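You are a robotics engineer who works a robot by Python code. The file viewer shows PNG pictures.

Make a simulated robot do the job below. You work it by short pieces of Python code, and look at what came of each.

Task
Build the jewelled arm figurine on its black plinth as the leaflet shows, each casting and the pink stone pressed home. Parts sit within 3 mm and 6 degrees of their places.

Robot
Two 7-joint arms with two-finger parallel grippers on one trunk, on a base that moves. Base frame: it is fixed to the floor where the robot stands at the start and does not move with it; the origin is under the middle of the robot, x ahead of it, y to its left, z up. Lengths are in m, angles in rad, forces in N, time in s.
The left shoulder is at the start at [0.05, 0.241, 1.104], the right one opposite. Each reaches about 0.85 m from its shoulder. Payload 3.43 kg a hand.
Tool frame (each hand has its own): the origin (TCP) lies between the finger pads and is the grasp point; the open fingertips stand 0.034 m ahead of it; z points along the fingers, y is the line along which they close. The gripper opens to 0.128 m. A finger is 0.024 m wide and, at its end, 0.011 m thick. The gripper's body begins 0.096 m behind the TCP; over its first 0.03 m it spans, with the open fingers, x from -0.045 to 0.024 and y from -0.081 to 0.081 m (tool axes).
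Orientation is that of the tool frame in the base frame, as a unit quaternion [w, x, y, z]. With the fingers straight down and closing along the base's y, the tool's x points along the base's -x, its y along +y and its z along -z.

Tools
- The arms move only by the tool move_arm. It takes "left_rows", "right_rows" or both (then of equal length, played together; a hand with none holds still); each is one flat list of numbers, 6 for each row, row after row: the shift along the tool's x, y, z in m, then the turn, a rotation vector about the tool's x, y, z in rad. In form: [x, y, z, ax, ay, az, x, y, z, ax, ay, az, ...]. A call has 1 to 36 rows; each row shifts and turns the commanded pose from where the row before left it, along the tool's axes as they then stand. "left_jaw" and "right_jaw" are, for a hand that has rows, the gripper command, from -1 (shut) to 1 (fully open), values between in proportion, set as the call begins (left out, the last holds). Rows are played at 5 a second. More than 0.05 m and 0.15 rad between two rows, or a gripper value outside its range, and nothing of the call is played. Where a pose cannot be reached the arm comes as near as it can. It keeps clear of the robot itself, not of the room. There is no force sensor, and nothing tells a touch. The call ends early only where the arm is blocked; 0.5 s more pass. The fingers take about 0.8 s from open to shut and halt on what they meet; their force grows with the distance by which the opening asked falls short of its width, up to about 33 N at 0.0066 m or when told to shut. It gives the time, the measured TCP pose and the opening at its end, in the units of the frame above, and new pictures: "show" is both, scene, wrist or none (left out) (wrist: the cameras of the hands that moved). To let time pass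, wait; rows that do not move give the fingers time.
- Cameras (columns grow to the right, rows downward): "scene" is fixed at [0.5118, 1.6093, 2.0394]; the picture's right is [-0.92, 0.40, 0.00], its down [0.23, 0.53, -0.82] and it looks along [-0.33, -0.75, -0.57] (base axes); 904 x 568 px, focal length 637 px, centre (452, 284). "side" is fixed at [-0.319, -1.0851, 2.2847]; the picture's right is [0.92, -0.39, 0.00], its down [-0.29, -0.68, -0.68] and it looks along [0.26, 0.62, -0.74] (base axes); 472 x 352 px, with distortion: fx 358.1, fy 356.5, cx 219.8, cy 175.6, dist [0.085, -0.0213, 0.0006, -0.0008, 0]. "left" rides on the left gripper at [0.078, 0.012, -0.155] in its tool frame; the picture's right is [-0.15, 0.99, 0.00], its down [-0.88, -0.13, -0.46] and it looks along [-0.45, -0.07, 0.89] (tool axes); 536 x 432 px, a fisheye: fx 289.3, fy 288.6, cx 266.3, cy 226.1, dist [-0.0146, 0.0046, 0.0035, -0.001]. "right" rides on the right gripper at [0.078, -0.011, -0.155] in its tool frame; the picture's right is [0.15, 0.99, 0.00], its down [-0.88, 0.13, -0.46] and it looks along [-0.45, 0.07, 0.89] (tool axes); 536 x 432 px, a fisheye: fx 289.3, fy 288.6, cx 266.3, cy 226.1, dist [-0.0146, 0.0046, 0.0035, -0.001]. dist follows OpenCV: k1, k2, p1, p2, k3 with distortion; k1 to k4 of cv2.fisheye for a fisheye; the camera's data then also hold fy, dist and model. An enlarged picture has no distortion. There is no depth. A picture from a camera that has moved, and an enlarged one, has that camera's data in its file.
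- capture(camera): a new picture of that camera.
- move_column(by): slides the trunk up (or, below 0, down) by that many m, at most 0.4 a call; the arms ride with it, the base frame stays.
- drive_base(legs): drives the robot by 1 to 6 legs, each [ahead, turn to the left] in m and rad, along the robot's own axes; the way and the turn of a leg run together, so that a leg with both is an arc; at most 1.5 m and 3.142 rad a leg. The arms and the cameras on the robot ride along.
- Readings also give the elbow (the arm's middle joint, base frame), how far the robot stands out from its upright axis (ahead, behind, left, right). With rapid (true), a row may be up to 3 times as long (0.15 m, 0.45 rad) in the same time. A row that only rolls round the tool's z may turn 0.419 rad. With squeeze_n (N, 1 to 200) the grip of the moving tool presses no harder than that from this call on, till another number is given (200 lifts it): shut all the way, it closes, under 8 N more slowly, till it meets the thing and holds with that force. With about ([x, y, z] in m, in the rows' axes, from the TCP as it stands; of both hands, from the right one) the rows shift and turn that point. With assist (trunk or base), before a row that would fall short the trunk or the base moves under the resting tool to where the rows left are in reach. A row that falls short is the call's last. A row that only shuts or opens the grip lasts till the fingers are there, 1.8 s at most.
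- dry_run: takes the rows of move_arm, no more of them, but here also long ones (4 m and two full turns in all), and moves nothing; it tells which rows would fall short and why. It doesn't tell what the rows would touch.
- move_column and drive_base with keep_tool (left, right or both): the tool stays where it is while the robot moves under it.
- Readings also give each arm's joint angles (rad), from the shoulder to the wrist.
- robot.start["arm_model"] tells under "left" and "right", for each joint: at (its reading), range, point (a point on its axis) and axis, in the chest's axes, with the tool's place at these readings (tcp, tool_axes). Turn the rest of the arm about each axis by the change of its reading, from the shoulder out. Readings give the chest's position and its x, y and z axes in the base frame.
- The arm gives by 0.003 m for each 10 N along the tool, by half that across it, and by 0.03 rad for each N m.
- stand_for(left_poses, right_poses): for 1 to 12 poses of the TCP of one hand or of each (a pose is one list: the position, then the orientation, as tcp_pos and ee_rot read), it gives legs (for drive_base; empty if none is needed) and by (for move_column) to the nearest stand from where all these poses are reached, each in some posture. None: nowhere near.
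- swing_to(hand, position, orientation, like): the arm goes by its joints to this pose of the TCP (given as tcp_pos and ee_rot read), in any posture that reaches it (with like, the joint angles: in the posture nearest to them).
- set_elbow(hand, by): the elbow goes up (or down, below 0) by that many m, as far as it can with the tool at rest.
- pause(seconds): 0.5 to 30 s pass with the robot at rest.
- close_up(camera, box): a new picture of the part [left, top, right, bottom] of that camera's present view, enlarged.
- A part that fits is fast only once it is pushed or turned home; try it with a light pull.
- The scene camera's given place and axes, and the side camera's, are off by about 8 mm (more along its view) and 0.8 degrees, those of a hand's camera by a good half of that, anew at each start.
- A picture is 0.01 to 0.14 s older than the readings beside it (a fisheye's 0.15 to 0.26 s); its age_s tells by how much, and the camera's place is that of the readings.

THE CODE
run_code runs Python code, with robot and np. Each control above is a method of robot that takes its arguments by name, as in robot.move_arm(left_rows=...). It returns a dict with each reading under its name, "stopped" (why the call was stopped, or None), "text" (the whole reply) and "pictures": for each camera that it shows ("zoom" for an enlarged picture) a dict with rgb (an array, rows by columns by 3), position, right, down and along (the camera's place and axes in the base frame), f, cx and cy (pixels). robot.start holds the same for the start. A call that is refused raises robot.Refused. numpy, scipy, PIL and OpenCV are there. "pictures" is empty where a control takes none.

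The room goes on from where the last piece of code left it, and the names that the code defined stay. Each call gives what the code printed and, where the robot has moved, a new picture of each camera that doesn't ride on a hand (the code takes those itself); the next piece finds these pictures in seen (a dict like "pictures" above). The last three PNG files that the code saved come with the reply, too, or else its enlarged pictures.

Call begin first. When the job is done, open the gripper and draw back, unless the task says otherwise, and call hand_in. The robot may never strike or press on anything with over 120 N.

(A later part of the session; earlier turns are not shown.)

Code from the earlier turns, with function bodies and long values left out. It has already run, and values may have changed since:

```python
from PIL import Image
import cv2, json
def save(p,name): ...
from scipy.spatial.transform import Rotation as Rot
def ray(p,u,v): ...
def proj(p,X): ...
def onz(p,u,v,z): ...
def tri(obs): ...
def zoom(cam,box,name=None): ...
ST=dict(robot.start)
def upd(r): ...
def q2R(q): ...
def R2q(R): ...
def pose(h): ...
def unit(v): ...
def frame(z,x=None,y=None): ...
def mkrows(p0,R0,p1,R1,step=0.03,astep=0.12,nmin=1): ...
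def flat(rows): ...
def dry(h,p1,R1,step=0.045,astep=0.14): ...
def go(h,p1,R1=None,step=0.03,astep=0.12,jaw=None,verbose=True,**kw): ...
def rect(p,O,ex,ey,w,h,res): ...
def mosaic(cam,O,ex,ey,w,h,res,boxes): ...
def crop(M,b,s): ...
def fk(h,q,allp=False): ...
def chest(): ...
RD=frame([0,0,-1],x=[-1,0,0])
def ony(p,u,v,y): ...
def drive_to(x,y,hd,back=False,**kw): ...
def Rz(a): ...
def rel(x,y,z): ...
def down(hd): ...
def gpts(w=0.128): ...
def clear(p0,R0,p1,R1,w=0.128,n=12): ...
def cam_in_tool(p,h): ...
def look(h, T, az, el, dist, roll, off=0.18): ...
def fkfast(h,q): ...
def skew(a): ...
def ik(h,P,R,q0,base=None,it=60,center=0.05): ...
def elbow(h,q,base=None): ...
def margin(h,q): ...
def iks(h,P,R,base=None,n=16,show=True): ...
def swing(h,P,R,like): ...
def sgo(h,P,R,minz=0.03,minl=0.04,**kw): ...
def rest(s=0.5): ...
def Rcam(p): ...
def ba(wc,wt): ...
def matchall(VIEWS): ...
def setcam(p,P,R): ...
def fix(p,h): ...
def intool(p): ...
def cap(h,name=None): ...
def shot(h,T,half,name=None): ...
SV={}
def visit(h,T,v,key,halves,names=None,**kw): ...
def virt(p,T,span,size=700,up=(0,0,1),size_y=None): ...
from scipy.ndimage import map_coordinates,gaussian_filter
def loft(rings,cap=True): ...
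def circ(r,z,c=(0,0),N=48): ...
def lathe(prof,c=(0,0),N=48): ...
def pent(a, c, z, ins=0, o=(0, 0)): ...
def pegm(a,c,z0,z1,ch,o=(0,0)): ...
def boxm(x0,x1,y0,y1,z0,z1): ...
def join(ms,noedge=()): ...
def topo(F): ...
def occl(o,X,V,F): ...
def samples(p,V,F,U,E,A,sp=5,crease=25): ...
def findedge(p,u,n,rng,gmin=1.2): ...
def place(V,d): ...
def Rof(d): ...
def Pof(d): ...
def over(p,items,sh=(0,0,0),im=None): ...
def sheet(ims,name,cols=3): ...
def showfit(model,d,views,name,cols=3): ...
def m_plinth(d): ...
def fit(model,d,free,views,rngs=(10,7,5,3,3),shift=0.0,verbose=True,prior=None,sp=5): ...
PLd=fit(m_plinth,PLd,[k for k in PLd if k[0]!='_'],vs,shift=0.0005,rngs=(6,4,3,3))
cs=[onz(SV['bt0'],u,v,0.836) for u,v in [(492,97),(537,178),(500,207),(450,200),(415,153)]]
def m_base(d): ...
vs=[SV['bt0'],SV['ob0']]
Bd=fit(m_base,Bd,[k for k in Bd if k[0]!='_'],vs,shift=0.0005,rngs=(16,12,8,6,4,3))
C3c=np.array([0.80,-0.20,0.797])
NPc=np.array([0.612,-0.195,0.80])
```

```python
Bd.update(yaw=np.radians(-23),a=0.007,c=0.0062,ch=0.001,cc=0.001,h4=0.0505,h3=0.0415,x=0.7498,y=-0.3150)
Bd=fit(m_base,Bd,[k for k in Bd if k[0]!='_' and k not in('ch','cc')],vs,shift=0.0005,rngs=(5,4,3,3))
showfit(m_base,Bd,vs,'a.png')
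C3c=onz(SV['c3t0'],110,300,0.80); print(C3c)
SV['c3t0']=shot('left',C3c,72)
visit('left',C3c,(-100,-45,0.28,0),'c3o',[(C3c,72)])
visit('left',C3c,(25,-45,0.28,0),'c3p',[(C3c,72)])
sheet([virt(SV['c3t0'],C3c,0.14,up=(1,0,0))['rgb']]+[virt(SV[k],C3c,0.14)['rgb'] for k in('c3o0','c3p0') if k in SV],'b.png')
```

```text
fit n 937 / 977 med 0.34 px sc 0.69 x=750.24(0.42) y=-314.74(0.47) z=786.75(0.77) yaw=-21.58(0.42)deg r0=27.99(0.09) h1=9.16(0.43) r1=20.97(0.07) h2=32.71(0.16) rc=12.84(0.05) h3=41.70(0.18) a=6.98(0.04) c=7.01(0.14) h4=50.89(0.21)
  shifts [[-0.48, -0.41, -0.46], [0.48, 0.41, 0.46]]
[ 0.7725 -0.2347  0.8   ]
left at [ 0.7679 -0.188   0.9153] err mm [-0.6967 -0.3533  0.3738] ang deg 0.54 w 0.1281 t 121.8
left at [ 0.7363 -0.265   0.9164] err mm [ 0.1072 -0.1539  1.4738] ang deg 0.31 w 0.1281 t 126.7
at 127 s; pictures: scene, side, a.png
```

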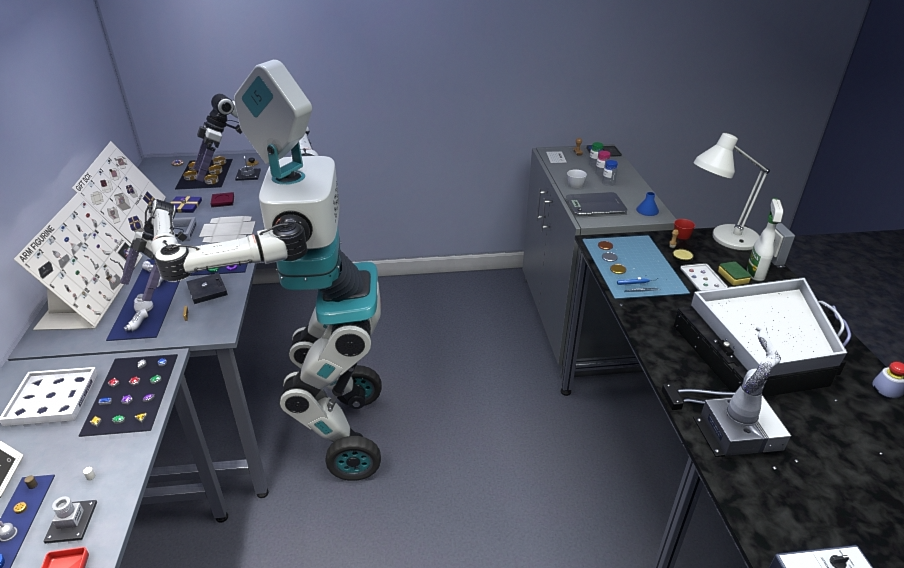

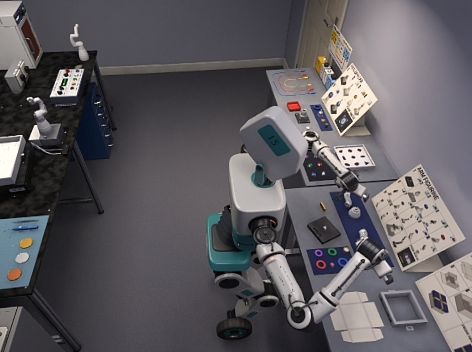

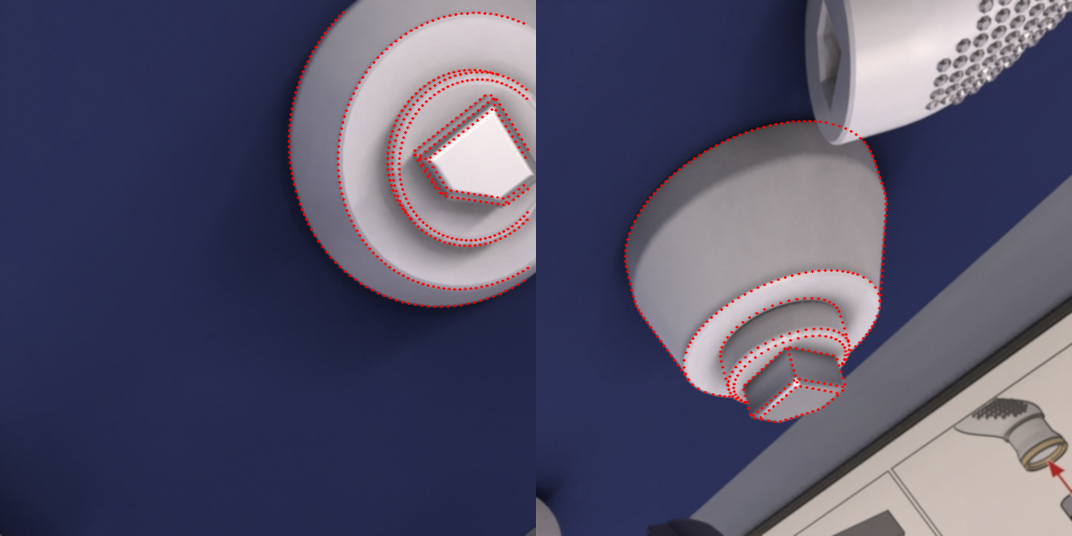

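View /workdir/runs/start0/b.png

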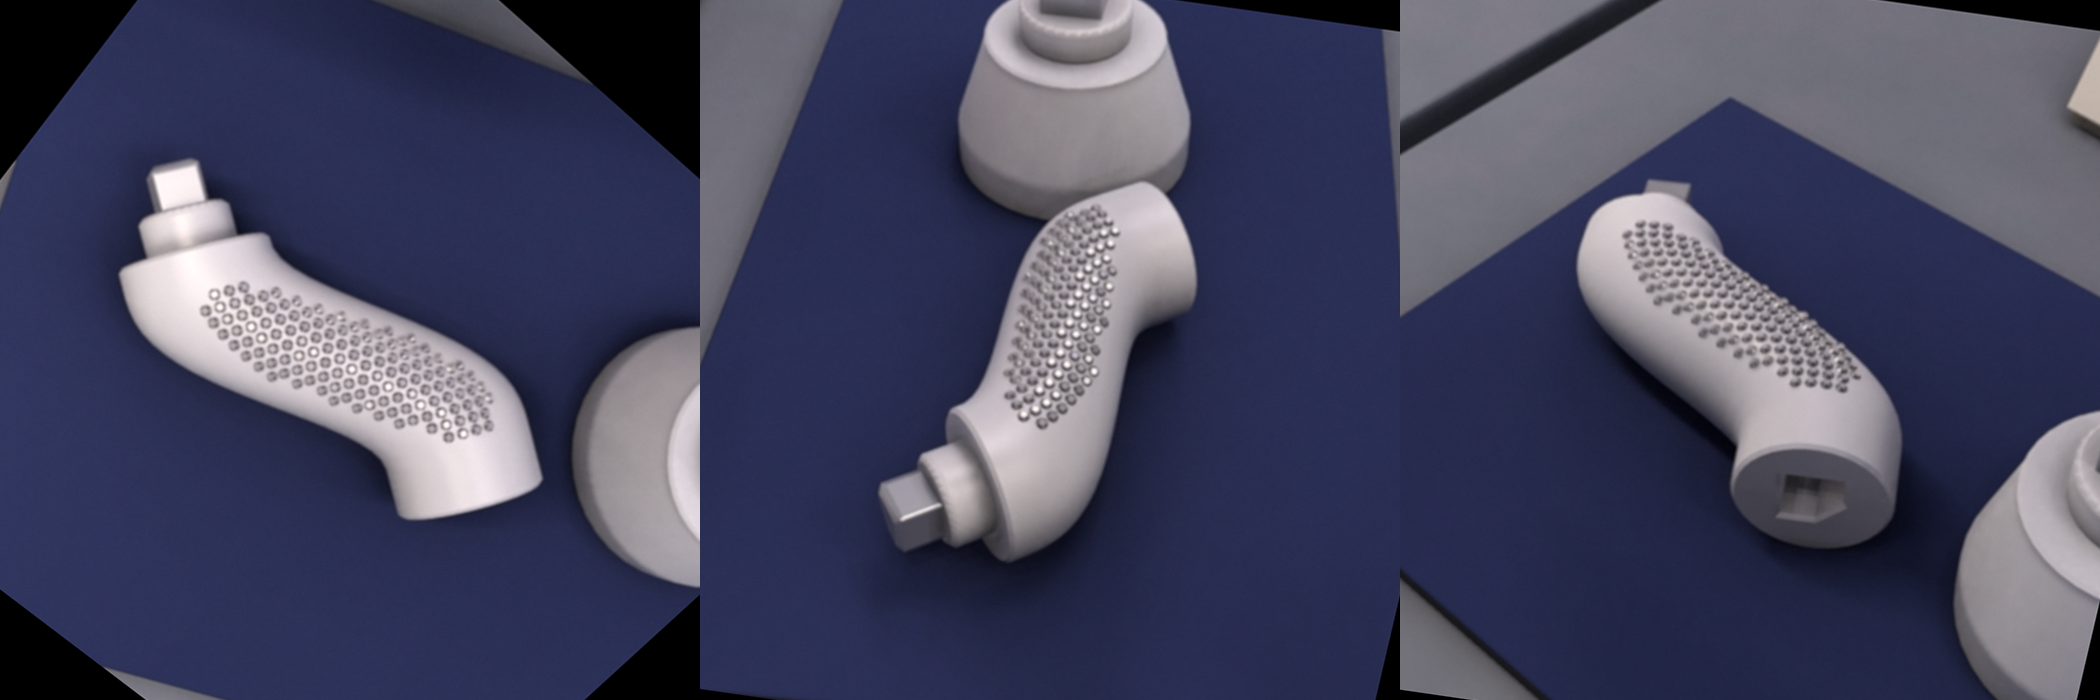

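```python
def J(w): return float(np.clip(w/0.064-1,-1,1))
def jaw(h,w,n=4,**kw):
    r=upd(robot.move_arm(**{h+'_rows':[0.0]*(6*n),h+'_jaw':J(w)},**kw)); print('jaw',h,ST[h+'_width'],r['stopped'],ST['t']); return r
def sheet(ims,name,cols=3):
    H=max(i.shape[0] for i in ims); W=max(i.shape[1] for i in ims); cols=min(cols,len(ims)); rows=-(-len(ims)//cols); S=np.zeros((rows*H,cols*W,3),np.uint8)
    for k,i in enumerate(ims): S[(k//cols)*H:(k//cols)*H+i.shape[0],(k%cols)*W:(k%cols)*W+i.shape[1]]=i
    if S.shape[1]>1900: S=cv2.resize(S,None,fx=1900/S.shape[1],fy=1900/S.shape[1],interpolation=cv2.INTER_AREA); print('sheet scaled')
    Image.fromarray(S).save(name)
Bp=Pof(Bd); Rg=down(Bd['yaw'])
sgo('left',[Bp[0],Bp[1],0.93],Rg); jaw('left',0.04)
print(ST['left_joint angles'],ST['left_elbow'])
P,R=look('right',Bp+[0,0,0.045],40,-14,0.35,0,off=0.1); print(P,clear(*pose('right'),P,R),dry('right',P,R)); iks('right',P,R)
```

```text
left at [ 0.751  -0.3151  0.9278] err mm [ 0.7645 -0.3597 -2.2   ] ang deg 0.23 w 0.1281 t 129.5
jaw left 0.0396 None 131.2
[1.59, 0.197, -1.379, 0.974, 1.48, -1.744, 0.731] [0.6017, -0.0576, 1.1127]
[ 0.615  -0.4139  0.9375] (np.float64(0.106), np.float64(0.198)) every row is in reach
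    [ 1.56  1.   -1.87  2.11  0.64 -0.12  0.79] m 0.41 elbow [ 0.23 -0.75  1.1 ]
    [ 0.32  0.37 -0.24  2.11  1.1  -1.16 -0.43] m 0.41 elbow [ 0.21 -0.59  0.84]
    [ 1.08  1.01 -1.31  2.11  1.19 -0.34  0.09] m 0.41 elbow [ 0.21 -0.74  1.02]
    [ 1.49  1.01 -1.79  2.11 -2.31  0.15 -2.56] m 0.41 elbow [ 0.22 -0.75  1.09]
    [ 0.29  0.22 -0.14  2.11 -2.1   1.3   2.63] m 0.37 elbow [ 0.22 -0.55  0.82]
    [ 1.88  0.9  -2.26  2.11  2.21  0.17 -0.65] m 0.31 elbow [ 0.25 -0.74  1.16]
at 131 s; pictures: scene, side
```

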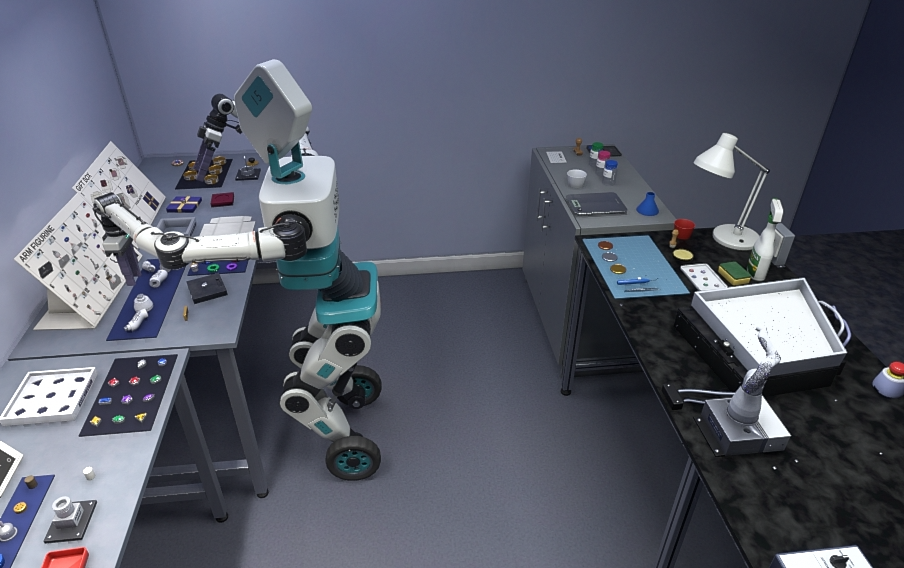

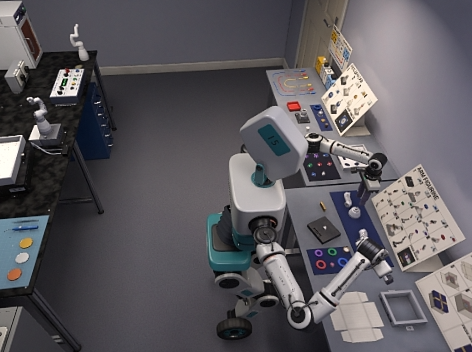

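```python
sgo('right',P,R); print(ST['right_joint angles'],ST['right_elbow'])
go('left',[Bp[0],Bp[1],0.88],Rg); rest()
T=Bp+[0,0,0.05]
o=shot('right',T,42); l=shot('left',T,55)
def m_fing(d):
    w=d['w']/2; return join([boxm(-0.012,0.012,w,w+0.011,-0.02,0.034),boxm(-0.012,0.012,-w-0.011,-w,-0.02,0.034)])
def fing(h,p=None):
    P,R=(p['P'],p['R']) if p is not None else pose(h); return (m_fing,dict(x=P[0],y=P[1],z=P[2],R0=R,w=ST[h+'_width']))
ov=virt(o,T,0.1)
sheet([over(ov,[(m_base,Bd),fing('left',l)]),over(l,[(m_base,Bd),fing('left',l)])],'a.png')
```

```text
right at [ 0.614  -0.4147  0.9326] err mm [-0.951  -0.8021 -4.9176] ang deg 0.27 w 0.128 t 136.3
[1.117, 1.012, -1.374, 2.096, 1.175, -0.297, 0.105] [0.2105, -0.7417, 1.0314]
left at [ 0.7497 -0.316   0.8796] err mm [-0.5355 -1.2597 -0.4   ] ang deg 0.32 w 0.0396 t 137.2
at 138 s; pictures: scene, side, a.png
```

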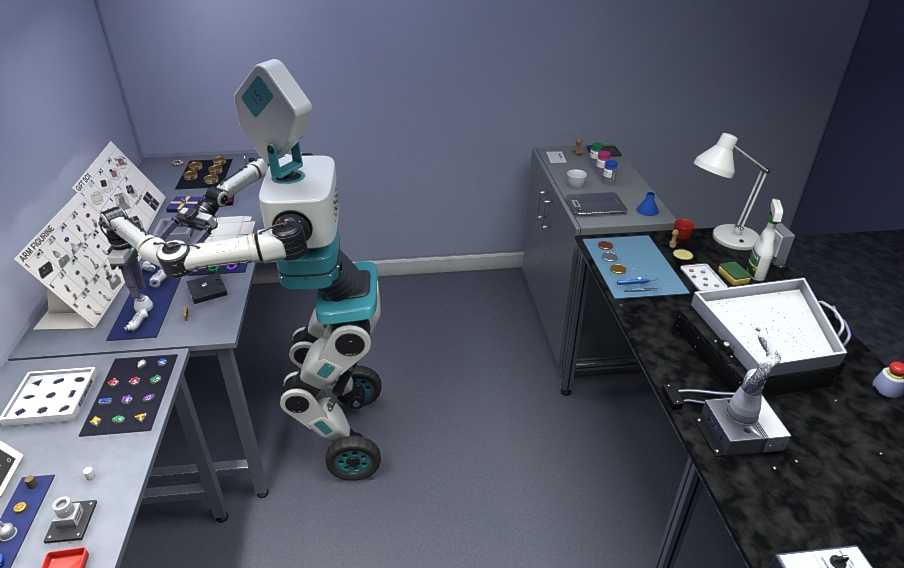

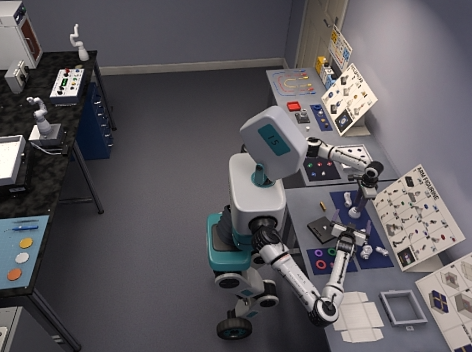

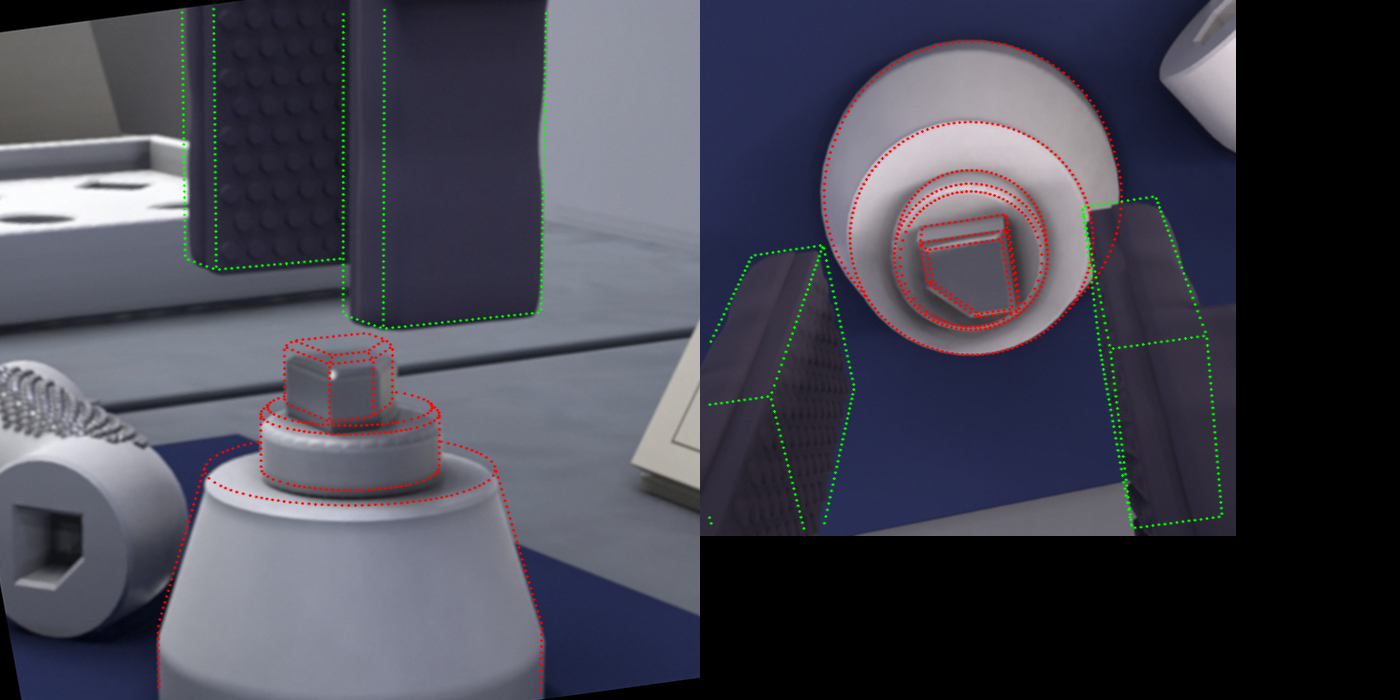

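```python
Bd['z']-=0.0015; Bd['h1']=0.009
vs=[SV['bt0'],SV['ob0'],o,l]
Bd=fit(m_base,Bd,['x','y','z','yaw'],vs,shift=0.0007,rngs=(10,7,5))
Bd=fit(m_base,Bd,[k for k in Bd if k[0]!='_' and k not in('ch','cc')],vs,shift=0.0007,rngs=(7,5,4,3,3))
def mv(h,d,rot=(0,0,0),step=0.004,about=None,verbose=True,n=None,**kw):
    # relative move in base axes (shift d, rotation vector rot about point 'about')
    p0,R0=pose(h); dR=Rot.from_rotvec(np.array(rot,float)).as_matrix(); p1=p0+np.array(d,float)
    if about is not None: p1=p1+(dR-np.eye(3))@(p0-np.array(about))
    rows=mkrows(p0,R0,p1,dR@R0,step,0.05,n or 1)
    r=upd(robot.move_arm(**{h+'_rows':flat(rows)},**kw)); p,R=pose(h)
    if verbose or r['stopped']: print(h,'moved',((p-p0)*1000).round(1),'to',p,'w',ST[h+'_width'],r['stopped'] or '','t',ST['t'])
    return r
# place of the casting as this hand's own camera saw it
Bl=Pof(Bd)+Bd['_sh'][3]; tgt=np.array([Bl[0],Bl[1],Pof(Bd)[2]+Bd['h3']+0.034+0.0012]); print(tgt,l['P'])
mv('left',tgt-l['P'],rot=(0,0,Bd['yaw']-np.arctan2(-l['R'][1,0],-l['R'][0,0])))
rest()
o=shot('right',T,42); l=shot('left',T,55); ov=virt(o,T,0.1)
sheet([over(ov,[(m_base,Bd),fing('left',l)]),over(l,[(m_base,Bd),fing('left',l)])],'a.png')
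```

```text
fit n 1999 / 2041 med 0.45 px sc 0.67 x=749.76(0.36) y=-315.09(0.36) z=786.60(0.36) yaw=-21.72(0.27)deg
  shifts [[0.01, -0.08, -0.47], [0.88, 0.88, 0.73], [-0.74, -0.91, -1.48], [-0.16, 0.1, 1.25]]
fit n 1845 / 2049 med 0.33 px sc 0.65 x=750.19(0.42) y=-314.93(0.38) z=786.48(0.58) yaw=-21.77(0.29)deg r0=28.08(0.07) h1=8.83(0.33) r1=21.02(0.05) h2=32.67(0.15) rc=12.91(0.04) h3=41.70(0.16) a=7.00(0.03) c=6.33(0.10) h4=50.72(0.18)
  shifts [[-0.31, -0.22, -0.83], [0.65, 0.37, 0.6], [0.06, 0.04, -0.49], [-0.39, -0.18, 0.72]]
[ 0.7498 -0.3151  0.8634] [ 0.7498 -0.3156  0.8805]
left moved [ -0.1   1.  -14.2] to [ 0.7495 -0.3152  0.8655] w 0.0396  t 139.1
at 140 s; pictures: scene, side, a.png
```

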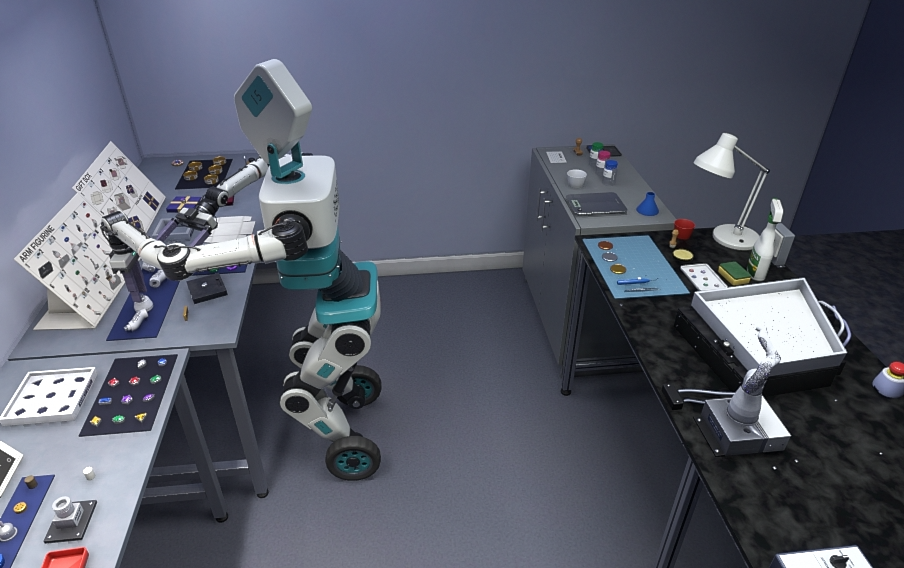

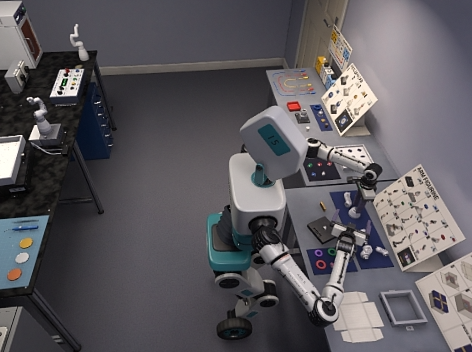

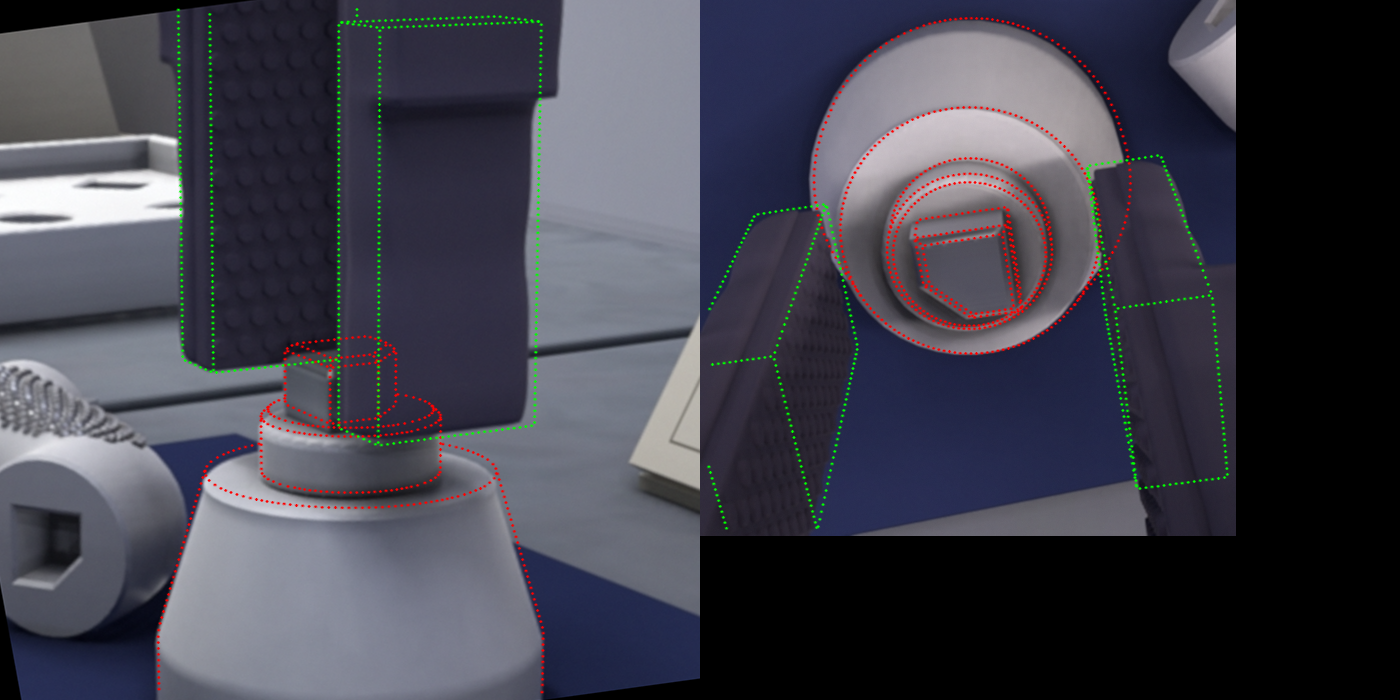

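```python
print(l['P'],pose('left')[0])
dz=(0.8282+0.034+0.0008)-l['P'][2]
if dz<-0.0003: mv('left',[0,0,dz])
jaw('left',0.0,n=7,squeeze_n=200)
rest()
o=shot('right',T,42); ov1=virt(o,T,0.1)
mv('left',[0,0,0.06],step=0.01); rest()
T2=T+[0,0,0.04]
o=shot('right',T2,42); l=shot('left',T2,55); ov=virt(o,T2,0.1)
sheet([ov1['rgb'],ov['rgb'],l['rgb']],'a.png')
```

```text
[ 0.7497 -0.3149  0.8649] [ 0.7495 -0.3152  0.8654]
left moved [ 0.2  0.  -2.2] to [ 0.7497 -0.3152  0.8632] w 0.0396  t 140.0
jaw left 0.0131 None 142.0
left moved [ 0.  -0.4 59.7] to [ 0.7497 -0.3156  0.9228] w 0.0131  t 144.3
sheet scaled
at 145 s; pictures: scene, side, a.png
```

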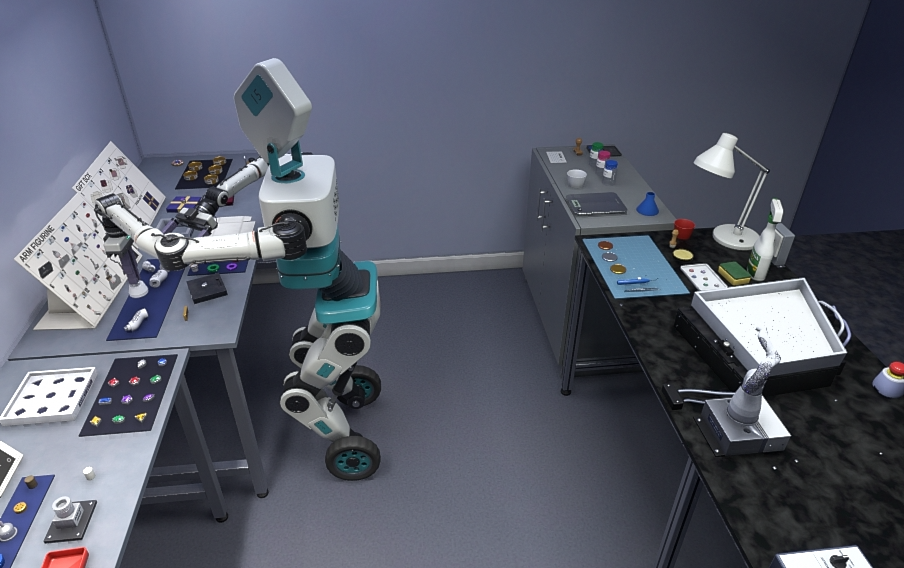

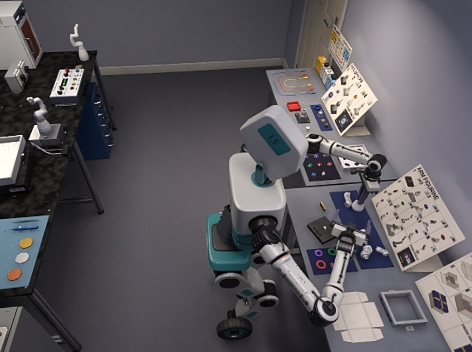

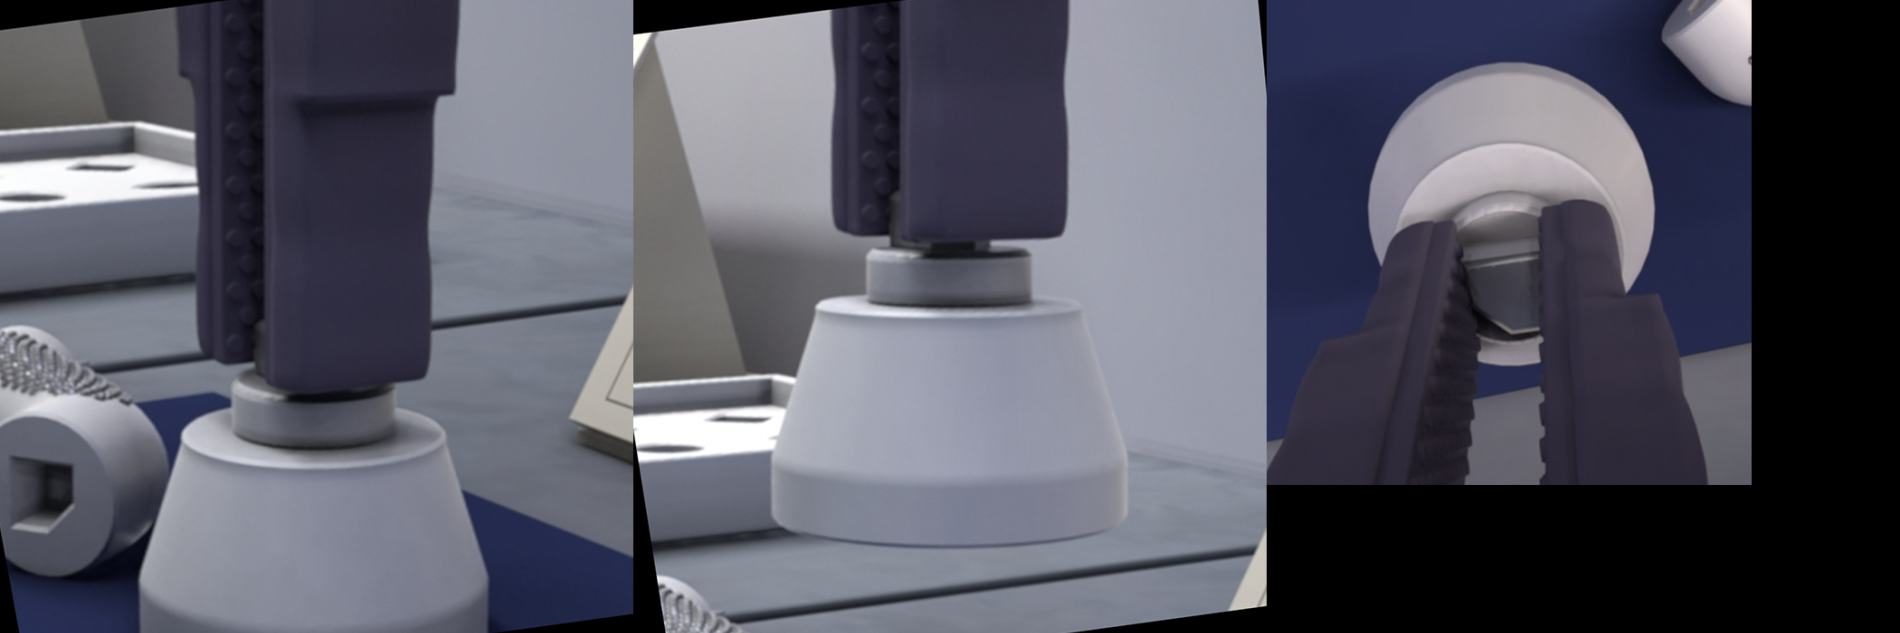

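```python
def m_base(d):
    return join([lathe([(d['r0']-0.0007,-0.0007),(d['r0'],0),(d['r0'],d['h1']),(d['r1'],d['h2'])]),lathe([(d['rc'],d['h2']),(d['rc'],d['h3']-d['cc']),(d['rc']-d['cc'],d['h3'])]),pegm(d['a'],d['c'],d['h3'],d['h4'],d['ch'])])
p0,R0=pose('left'); sgo('left',p0+[-0.03,0,0.17],R0); rest()
T2=pose('left')[0]-[0,0,0.07]
o=shot('right',T2,42); ov=virt(o,T2,0.08); save(ov,'a.png')
```

```text
left at [ 0.722  -0.316   1.0927] err mm [ 2.4 -0.4  0. ] ang deg 0.16 w 0.0131 t 146.5
at 147 s; pictures: scene, side, a.png
```

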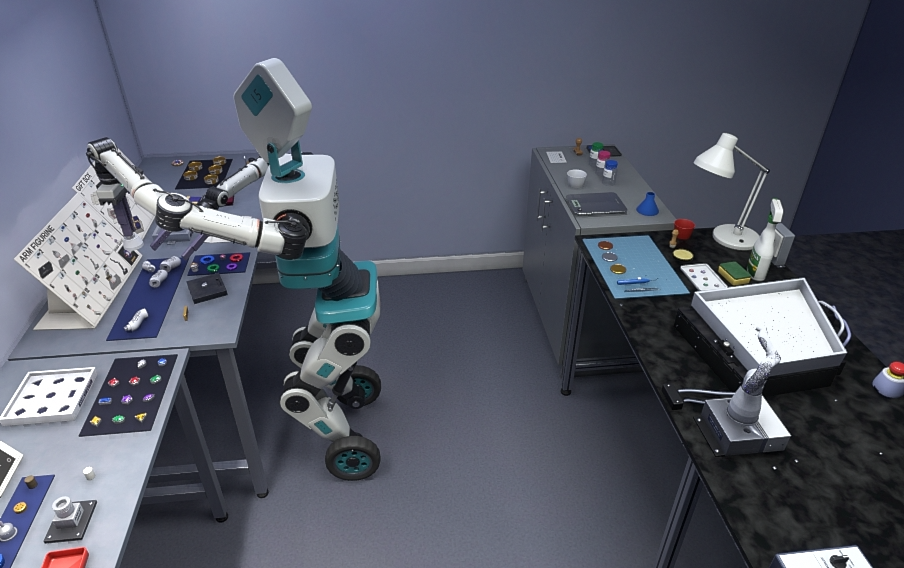

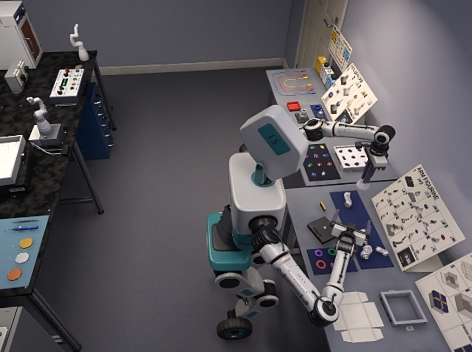

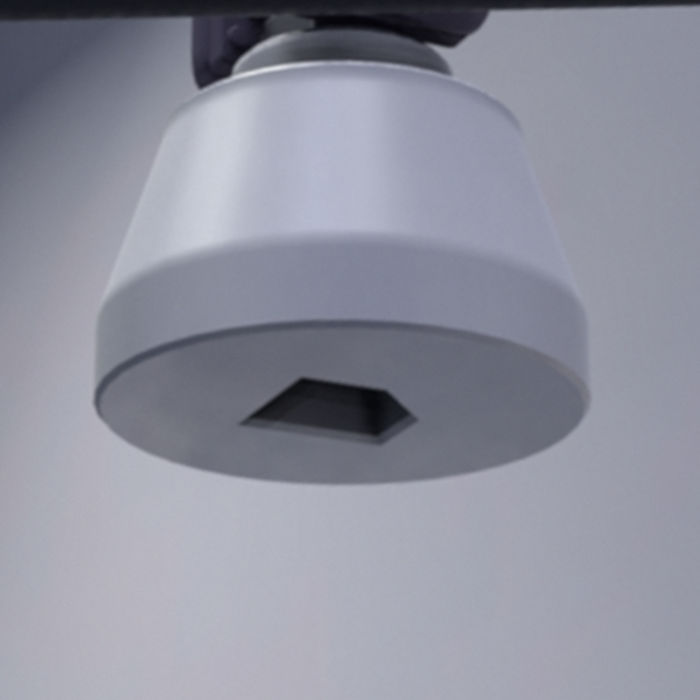

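```python
def plate(P,th=-2e-5):
    return loft([P+[0,0,th],P]) if th<0 else loft([P,P+[0,0,th]])
def m_base2(d):
    return join([lathe([(d['r0']-0.0007,-0.0007),(d['r0'],0),(d['r0'],d['h1']),(d['r1'],d['h2'])]),lathe([(d['rc'],d['h2']),(d['rc'],d['h3']-d['cc']),(d['rc']-d['cc'],d['h3'])]),plate(pent(d['sa'],d['sc'],-0.0007))])
def totool(p,P,R):
    q=setcam(p,R.T@(p['position']-P),R.T@Rcam(p)); return q
l=shot('left',T2,55)
zb=l['P'][2]-0.034-0.0015-Bd['h3']-0.0007
pts5=np.array([onz(ov,u,v,zb) for u,v in [(238,424),(381,444),(418,419),(386,390),(302,376)]]); print(((pts5-l['P'])@l['R'])*1000)
# casting in the tool frame: part axes = down(0) inverse
Bh=dict(Bd); Bh.update(x=0,y=0,z=0.034+0.0015+Bd['h3'],R0=RD.T,yaw=0,rx=0,ry=0,sa=0.009,sc=0.0075)
vs=[intool(l),totool(o,l['P'],l['R'])]
Bh=fit(m_base2,Bh,['x','y','z','rx','ry'],vs,shift=0.0007,rngs=(12,8,6,4))
Bh=fit(m_base2,Bh,['x','y','z','rx','ry','yaw','sa','sc'],vs,shift=0.0007,rngs=(8,6,4,3))
showfit(m_base2,Bh,vs,'a.png')
```

```text
[[ 10.012    7.6914  77.9122]
 [ -7.995    7.4555  77.9312]
 [ -7.8488  -2.6134  77.8951]
 [ -0.1774 -10.1875  77.8597]
 [ 10.1553 -10.5365  77.8471]]
fit n 783 / 984 med 0.28 px sc 0.58 x=0.18(0.50) y=-0.60(0.52) z=76.82(0.51) rx=-0.29(0.07)deg ry=0.10(0.07)deg
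  shifts [[-0.77, 0.37, -0.28], [0.77, -0.38, 0.27]]
fit n 772 / 988 med 0.26 px sc 0.59 x=0.12(0.50) y=-0.46(0.52) z=76.73(0.51) rx=-0.31(0.07)deg ry=0.10(0.08)deg yaw=-0.81(0.86)deg sa=8.92(0.11) sc=7.77(0.34)
  shifts [[-0.69, 0.23, -0.25], [0.69, -0.23, 0.25]]
at 147 s; pictures: a.png
```

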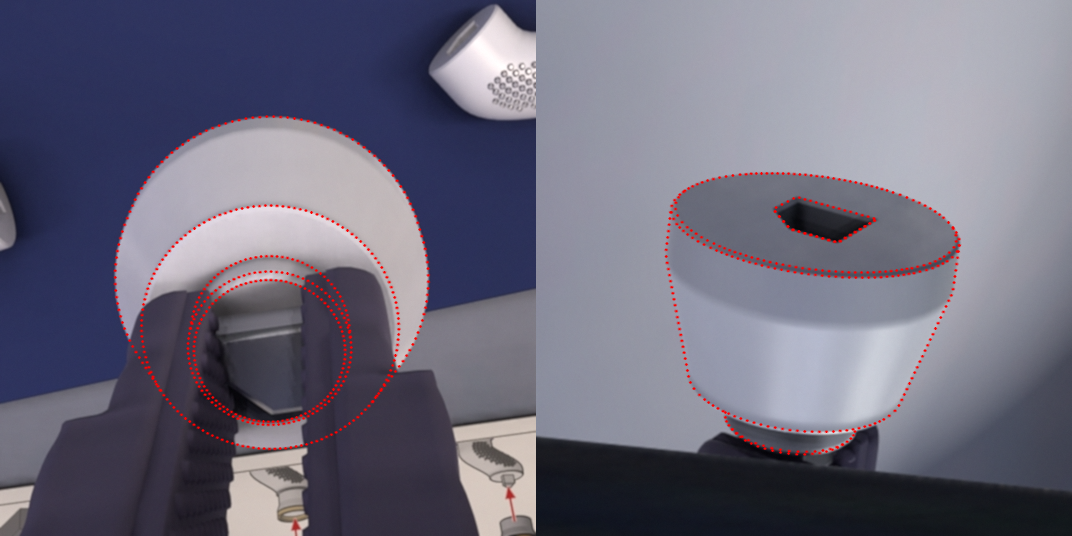

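```python
_samples=samples
def samples(p,V,F,U,E,A,sp=5,crease=25):
    a,b,t,u,n=_samples(p,V,F,U,E,A,sp,crease)
    if 'occ' in p and len(a):
        ok=~occl(p['position'],V[a]*(1-t[:,None])+V[b]*t[:,None],*p['occ']); return a[ok],b[ok],t[ok],u[ok],n[ok]
    return a,b,t,u,n
def handmesh(w,P=np.zeros(3),R=np.eye(3)):
    w=w/2; ms=[boxm(-0.0128,0.0128,w-0.0004,w+0.012,-0.012,0.0347),boxm(-0.0128,0.0128,-w-0.012,-w+0.0004,-0.012,0.0347),boxm(-0.0135,0.0135,w-0.0004,w+0.021,-0.1,-0.010),boxm(-0.0135,0.0135,-w-0.021,-w+0.0004,-0.1,-0.010),boxm(-0.045,0.026,-0.085,0.085,-0.13,-0.094)]
    V,F,U=join(ms); return V@R.T+P,F
def withocc(p,*meshes):
    q=dict(p); V,F,U=join(list(meshes)); q['occ']=(V,F); return q
def mesh(model,d): V,F,U=model(d); return place(V,d),F
PP=Pof(PLd); YAW=PLd['yaw']
P,R=look('right',PP+[0,0,0.025],80,-13,0.33,0,off=0.05)
p0,R0=pose('right'); mid=np.array([0.55,-0.53,0.97]); print(P,clear(p0,R0,P,R))
sgo('right',mid,R0); sgo('right',P,R); print(ST['right_joint angles'],ST['right_elbow'])
def toolfor(dh,Pw,Rw):
    # tool pose that puts the held part (pose dh in the tool) at Pw,Rw
    R=Rw@Rof(dh).T; return np.array(Pw)-R@Pof(dh),R
Pt,Rt=toolfor(Bh,PP+[0,0,0.05],Rz(YAW)); print(Pt)
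sgo('left',Pt+[0,0,0.06],Rt); print(ST['left_joint angles'],ST['left_elbow'])
```

```text
[ 0.5174 -0.4855  0.9323] (np.float64(0.09), np.float64(0.196))
right at [ 0.5527 -0.532   0.9718] err mm [ 2.7 -2.   1.8] ang deg 0.28 w 0.128 t 148.5
right at [ 0.5159 -0.4829  0.9331] err mm [-1.4549  2.5949  0.7846] ang deg 0.30 w 0.128 t 150.1
[0.972, 1.079, -1.129, 1.665, 2.592, -1.203, -1.536] [0.1812, -0.7457, 1.025]
[ 0.5544 -0.3385  0.9272]
left at [ 0.5533 -0.3373  0.9864] err mm [-1.0997  1.2389 -0.7547] ang deg 0.31 w 0.0131 t 151.9
[1.876, 0.239, -1.566, 1.656, 1.876, -1.63, 1.857] [0.5918, -0.0425, 1.1995]
at 152 s; pictures: scene, side
```

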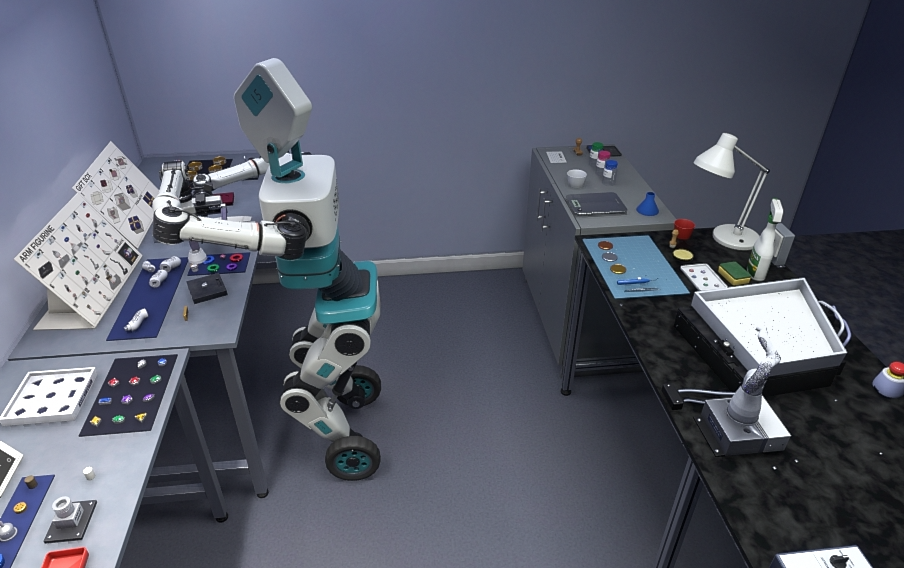

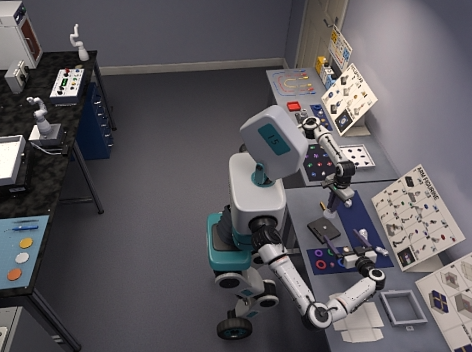

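```python
def world(dh,P,R):
    d=dict(dh); X=P+R@Pof(dh); Rw=R@Rof(dh); d.pop('R0',None); d.pop('_sh',None)
    d.update(x=X[0],y=X[1],z=X[2]); return setrot(d,Rw)
def setrot(d,Rw):
    d=dict(d); d.pop('R0',None); z=Rw[:,2]; ax=np.cross([0,0,1],z); s=np.linalg.norm(ax); rv=ax/max(s,1e-12)*np.arctan2(s,z[2])
    Y=Rot.from_rotvec(-rv).as_matrix()@Rw; d.update(rx=rv[0],ry=rv[1],yaw=np.arctan2(Y[1,0],Y[0,0])); return d
def register(ps,model,d,occ=(),rngs=(10,7,5,3),verbose=True,pr=0.001):
    # shift the pictures' camera so that the known model d fits
    vs=[withocc(p,*occ) if occ else p for p in ps]
    f=fit(model,d,['x','y','z'],vs,rngs=rngs,verbose=False,prior=dict(x=pr,y=pr,z=pr)); s=Pof(f)-Pof(d)
    if verbose: print('  reg',ps[0].get('cam'),(s*1000).round(2),'sc %.2f'%f['_score'])
    out=[]
    for p in ps: q=dict(p); q['position']=p['position']-s; out.append(q)
    return out
Pt,Rt=toolfor(Bh,PP+[0,0,0.0167],Rz(YAW))
go('left',Pt+[0,0,0.01],Rt,step=0.015); go('left',Pt,Rt,step=0.005); rest()
def meas_base():
    global o,l,Bw
    o=shot('right',PP+[0,0,0.025],50); l=shot('left',PP+[-0.01,0,0.0],85)
    Bw=world(Bh,l['P'],l['R']); hm=handmesh(ST['left_width'],l['P'],l['R'])
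    o,=register([o],m_plinth,PLd,[mesh(m_base2,Bw),hm]); l,=register([l],m_plinth,PLd,[mesh(m_base2,Bw),hm])
    Bw=fit(m_base2,Bw,['x','y','z','rx','ry'],[withocc(o,hm),withocc(l,hm)],prior=dict(rx=0.01,ry=0.01))
    print('offset mm',(Pof(Bw)-PP)*1000,'yaw err',np.degrees(Bw['yaw']-YAW))
    sheet([over(p,[(m_base2,Bw),(m_plinth,PLd)]) for p in(virt(o,PP+[0,0,0.025],0.12),l)],'a.png')
meas_base()
```

```text
left at [ 0.5546 -0.3384  0.9035] err mm [ 0.2003  0.1389 -0.3547] ang deg 0.55 w 0.0131 t 153.4
left at [ 0.5538 -0.3398  0.895 ] err mm [-0.5997 -1.2611  1.1453] ang deg 0.37 w 0.0131 t 154.0
  reg right [ 0.03 -0.48 -1.09] sc 0.65
  reg left [ 0.31 -0.45 -0.02] sc 0.77
fit n 401 / 415 med 0.74 px sc 0.59 x=554.40(0.11) y=-338.07(0.11) z=818.13(0.08) rx=0.50(0.22)deg ry=0.25(0.17)deg
offset mm [-0.0334  0.5057 17.7094] yaw err -0.09607068003077171
at 155 s; pictures: scene, side, a.png
```

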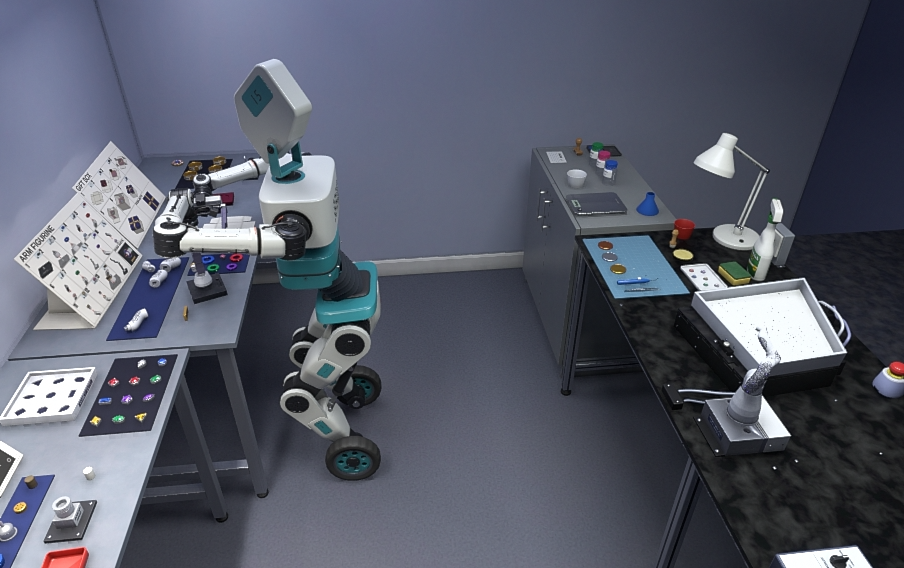

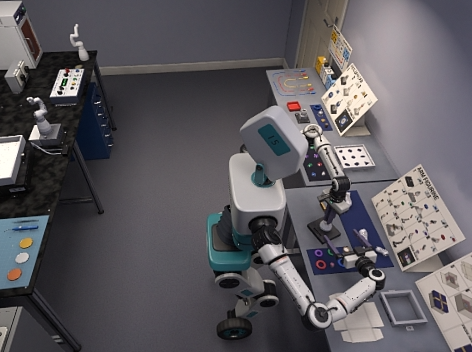

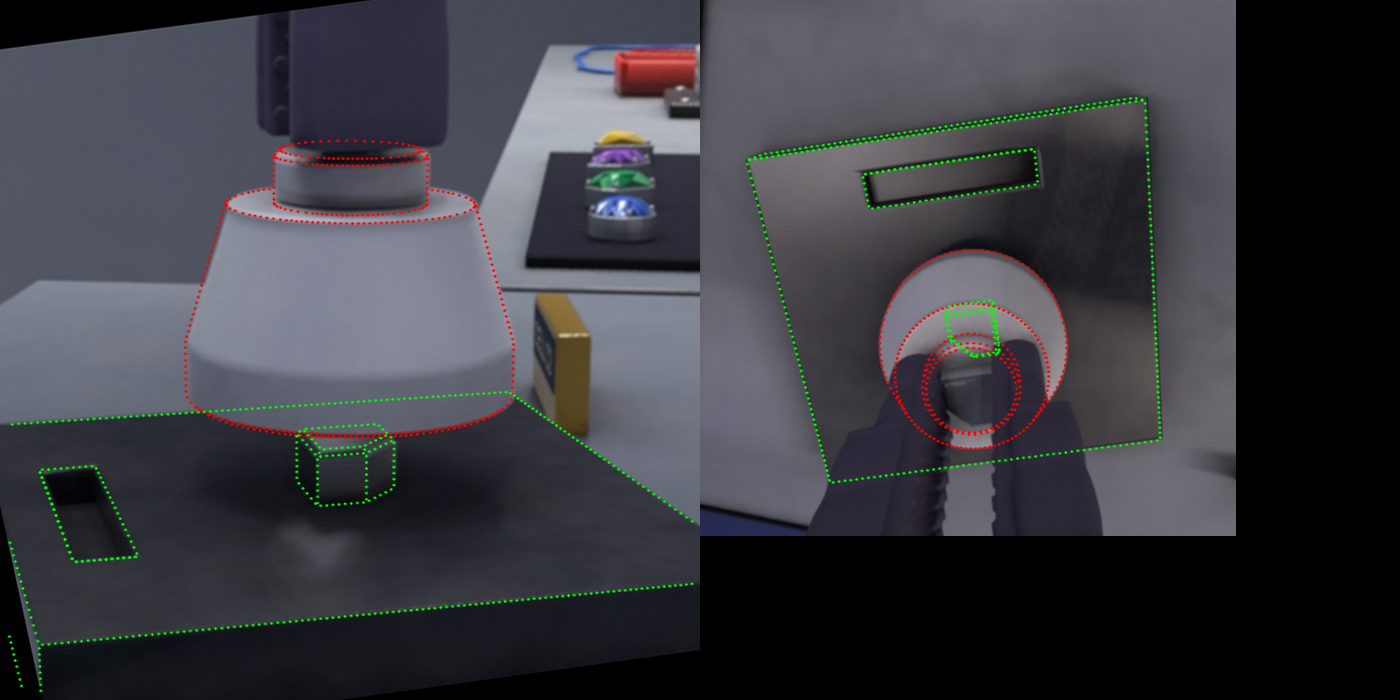

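```python
mv('left',[0,-0.0005,-0.012],step=0.002); rest(); meas_base()
print(l['P'])
if np.hypot(*(Pof(Bw)-PP)[:2])<0.001 and Bw['z']-PP[2]<0.0075:
    mv('left',[0,0,-(Bw['z']-PP[2]-0.0007)],step=0.001); rest(); meas_base(); print(l['P'])
```

```text
left moved [  0.8   0.8 -11.8] to [ 0.5546 -0.3388  0.8835] w 0.0131  t 156.3
  reg right [ 0.09 -0.57 -1.11] sc 0.77
  reg left [ 0.66 -0.17  0.31] sc 0.79
fit n 417 / 423 med 0.85 px sc 0.60 x=554.73(0.08) y=-338.44(0.11) z=805.72(0.08) rx=0.47(0.22)deg ry=-0.14(0.15)deg
offset mm [0.2967 0.1409 5.2907] yaw err -0.14880549968050957
[ 0.5543 -0.339   0.8828]
left moved [-0.2 -1.3 -4.3] to [ 0.5544 -0.3401  0.8789] w 0.0131  t 158.0
  reg right [ 0.07 -0.6  -1.11] sc 0.79
  reg left [0.33 0.07 1.69] sc 0.71
fit n 425 / 433 med 0.88 px sc 0.58 x=554.60(0.08) y=-339.10(0.10) z=802.41(0.08) rx=0.54(0.22)deg ry=-0.08(0.15)deg
offset mm [ 0.1724 -0.5188  1.9877] yaw err -0.18509719385250423
[ 0.554  -0.3394  0.8798]
at 159 s; pictures: scene, side, a.png
```

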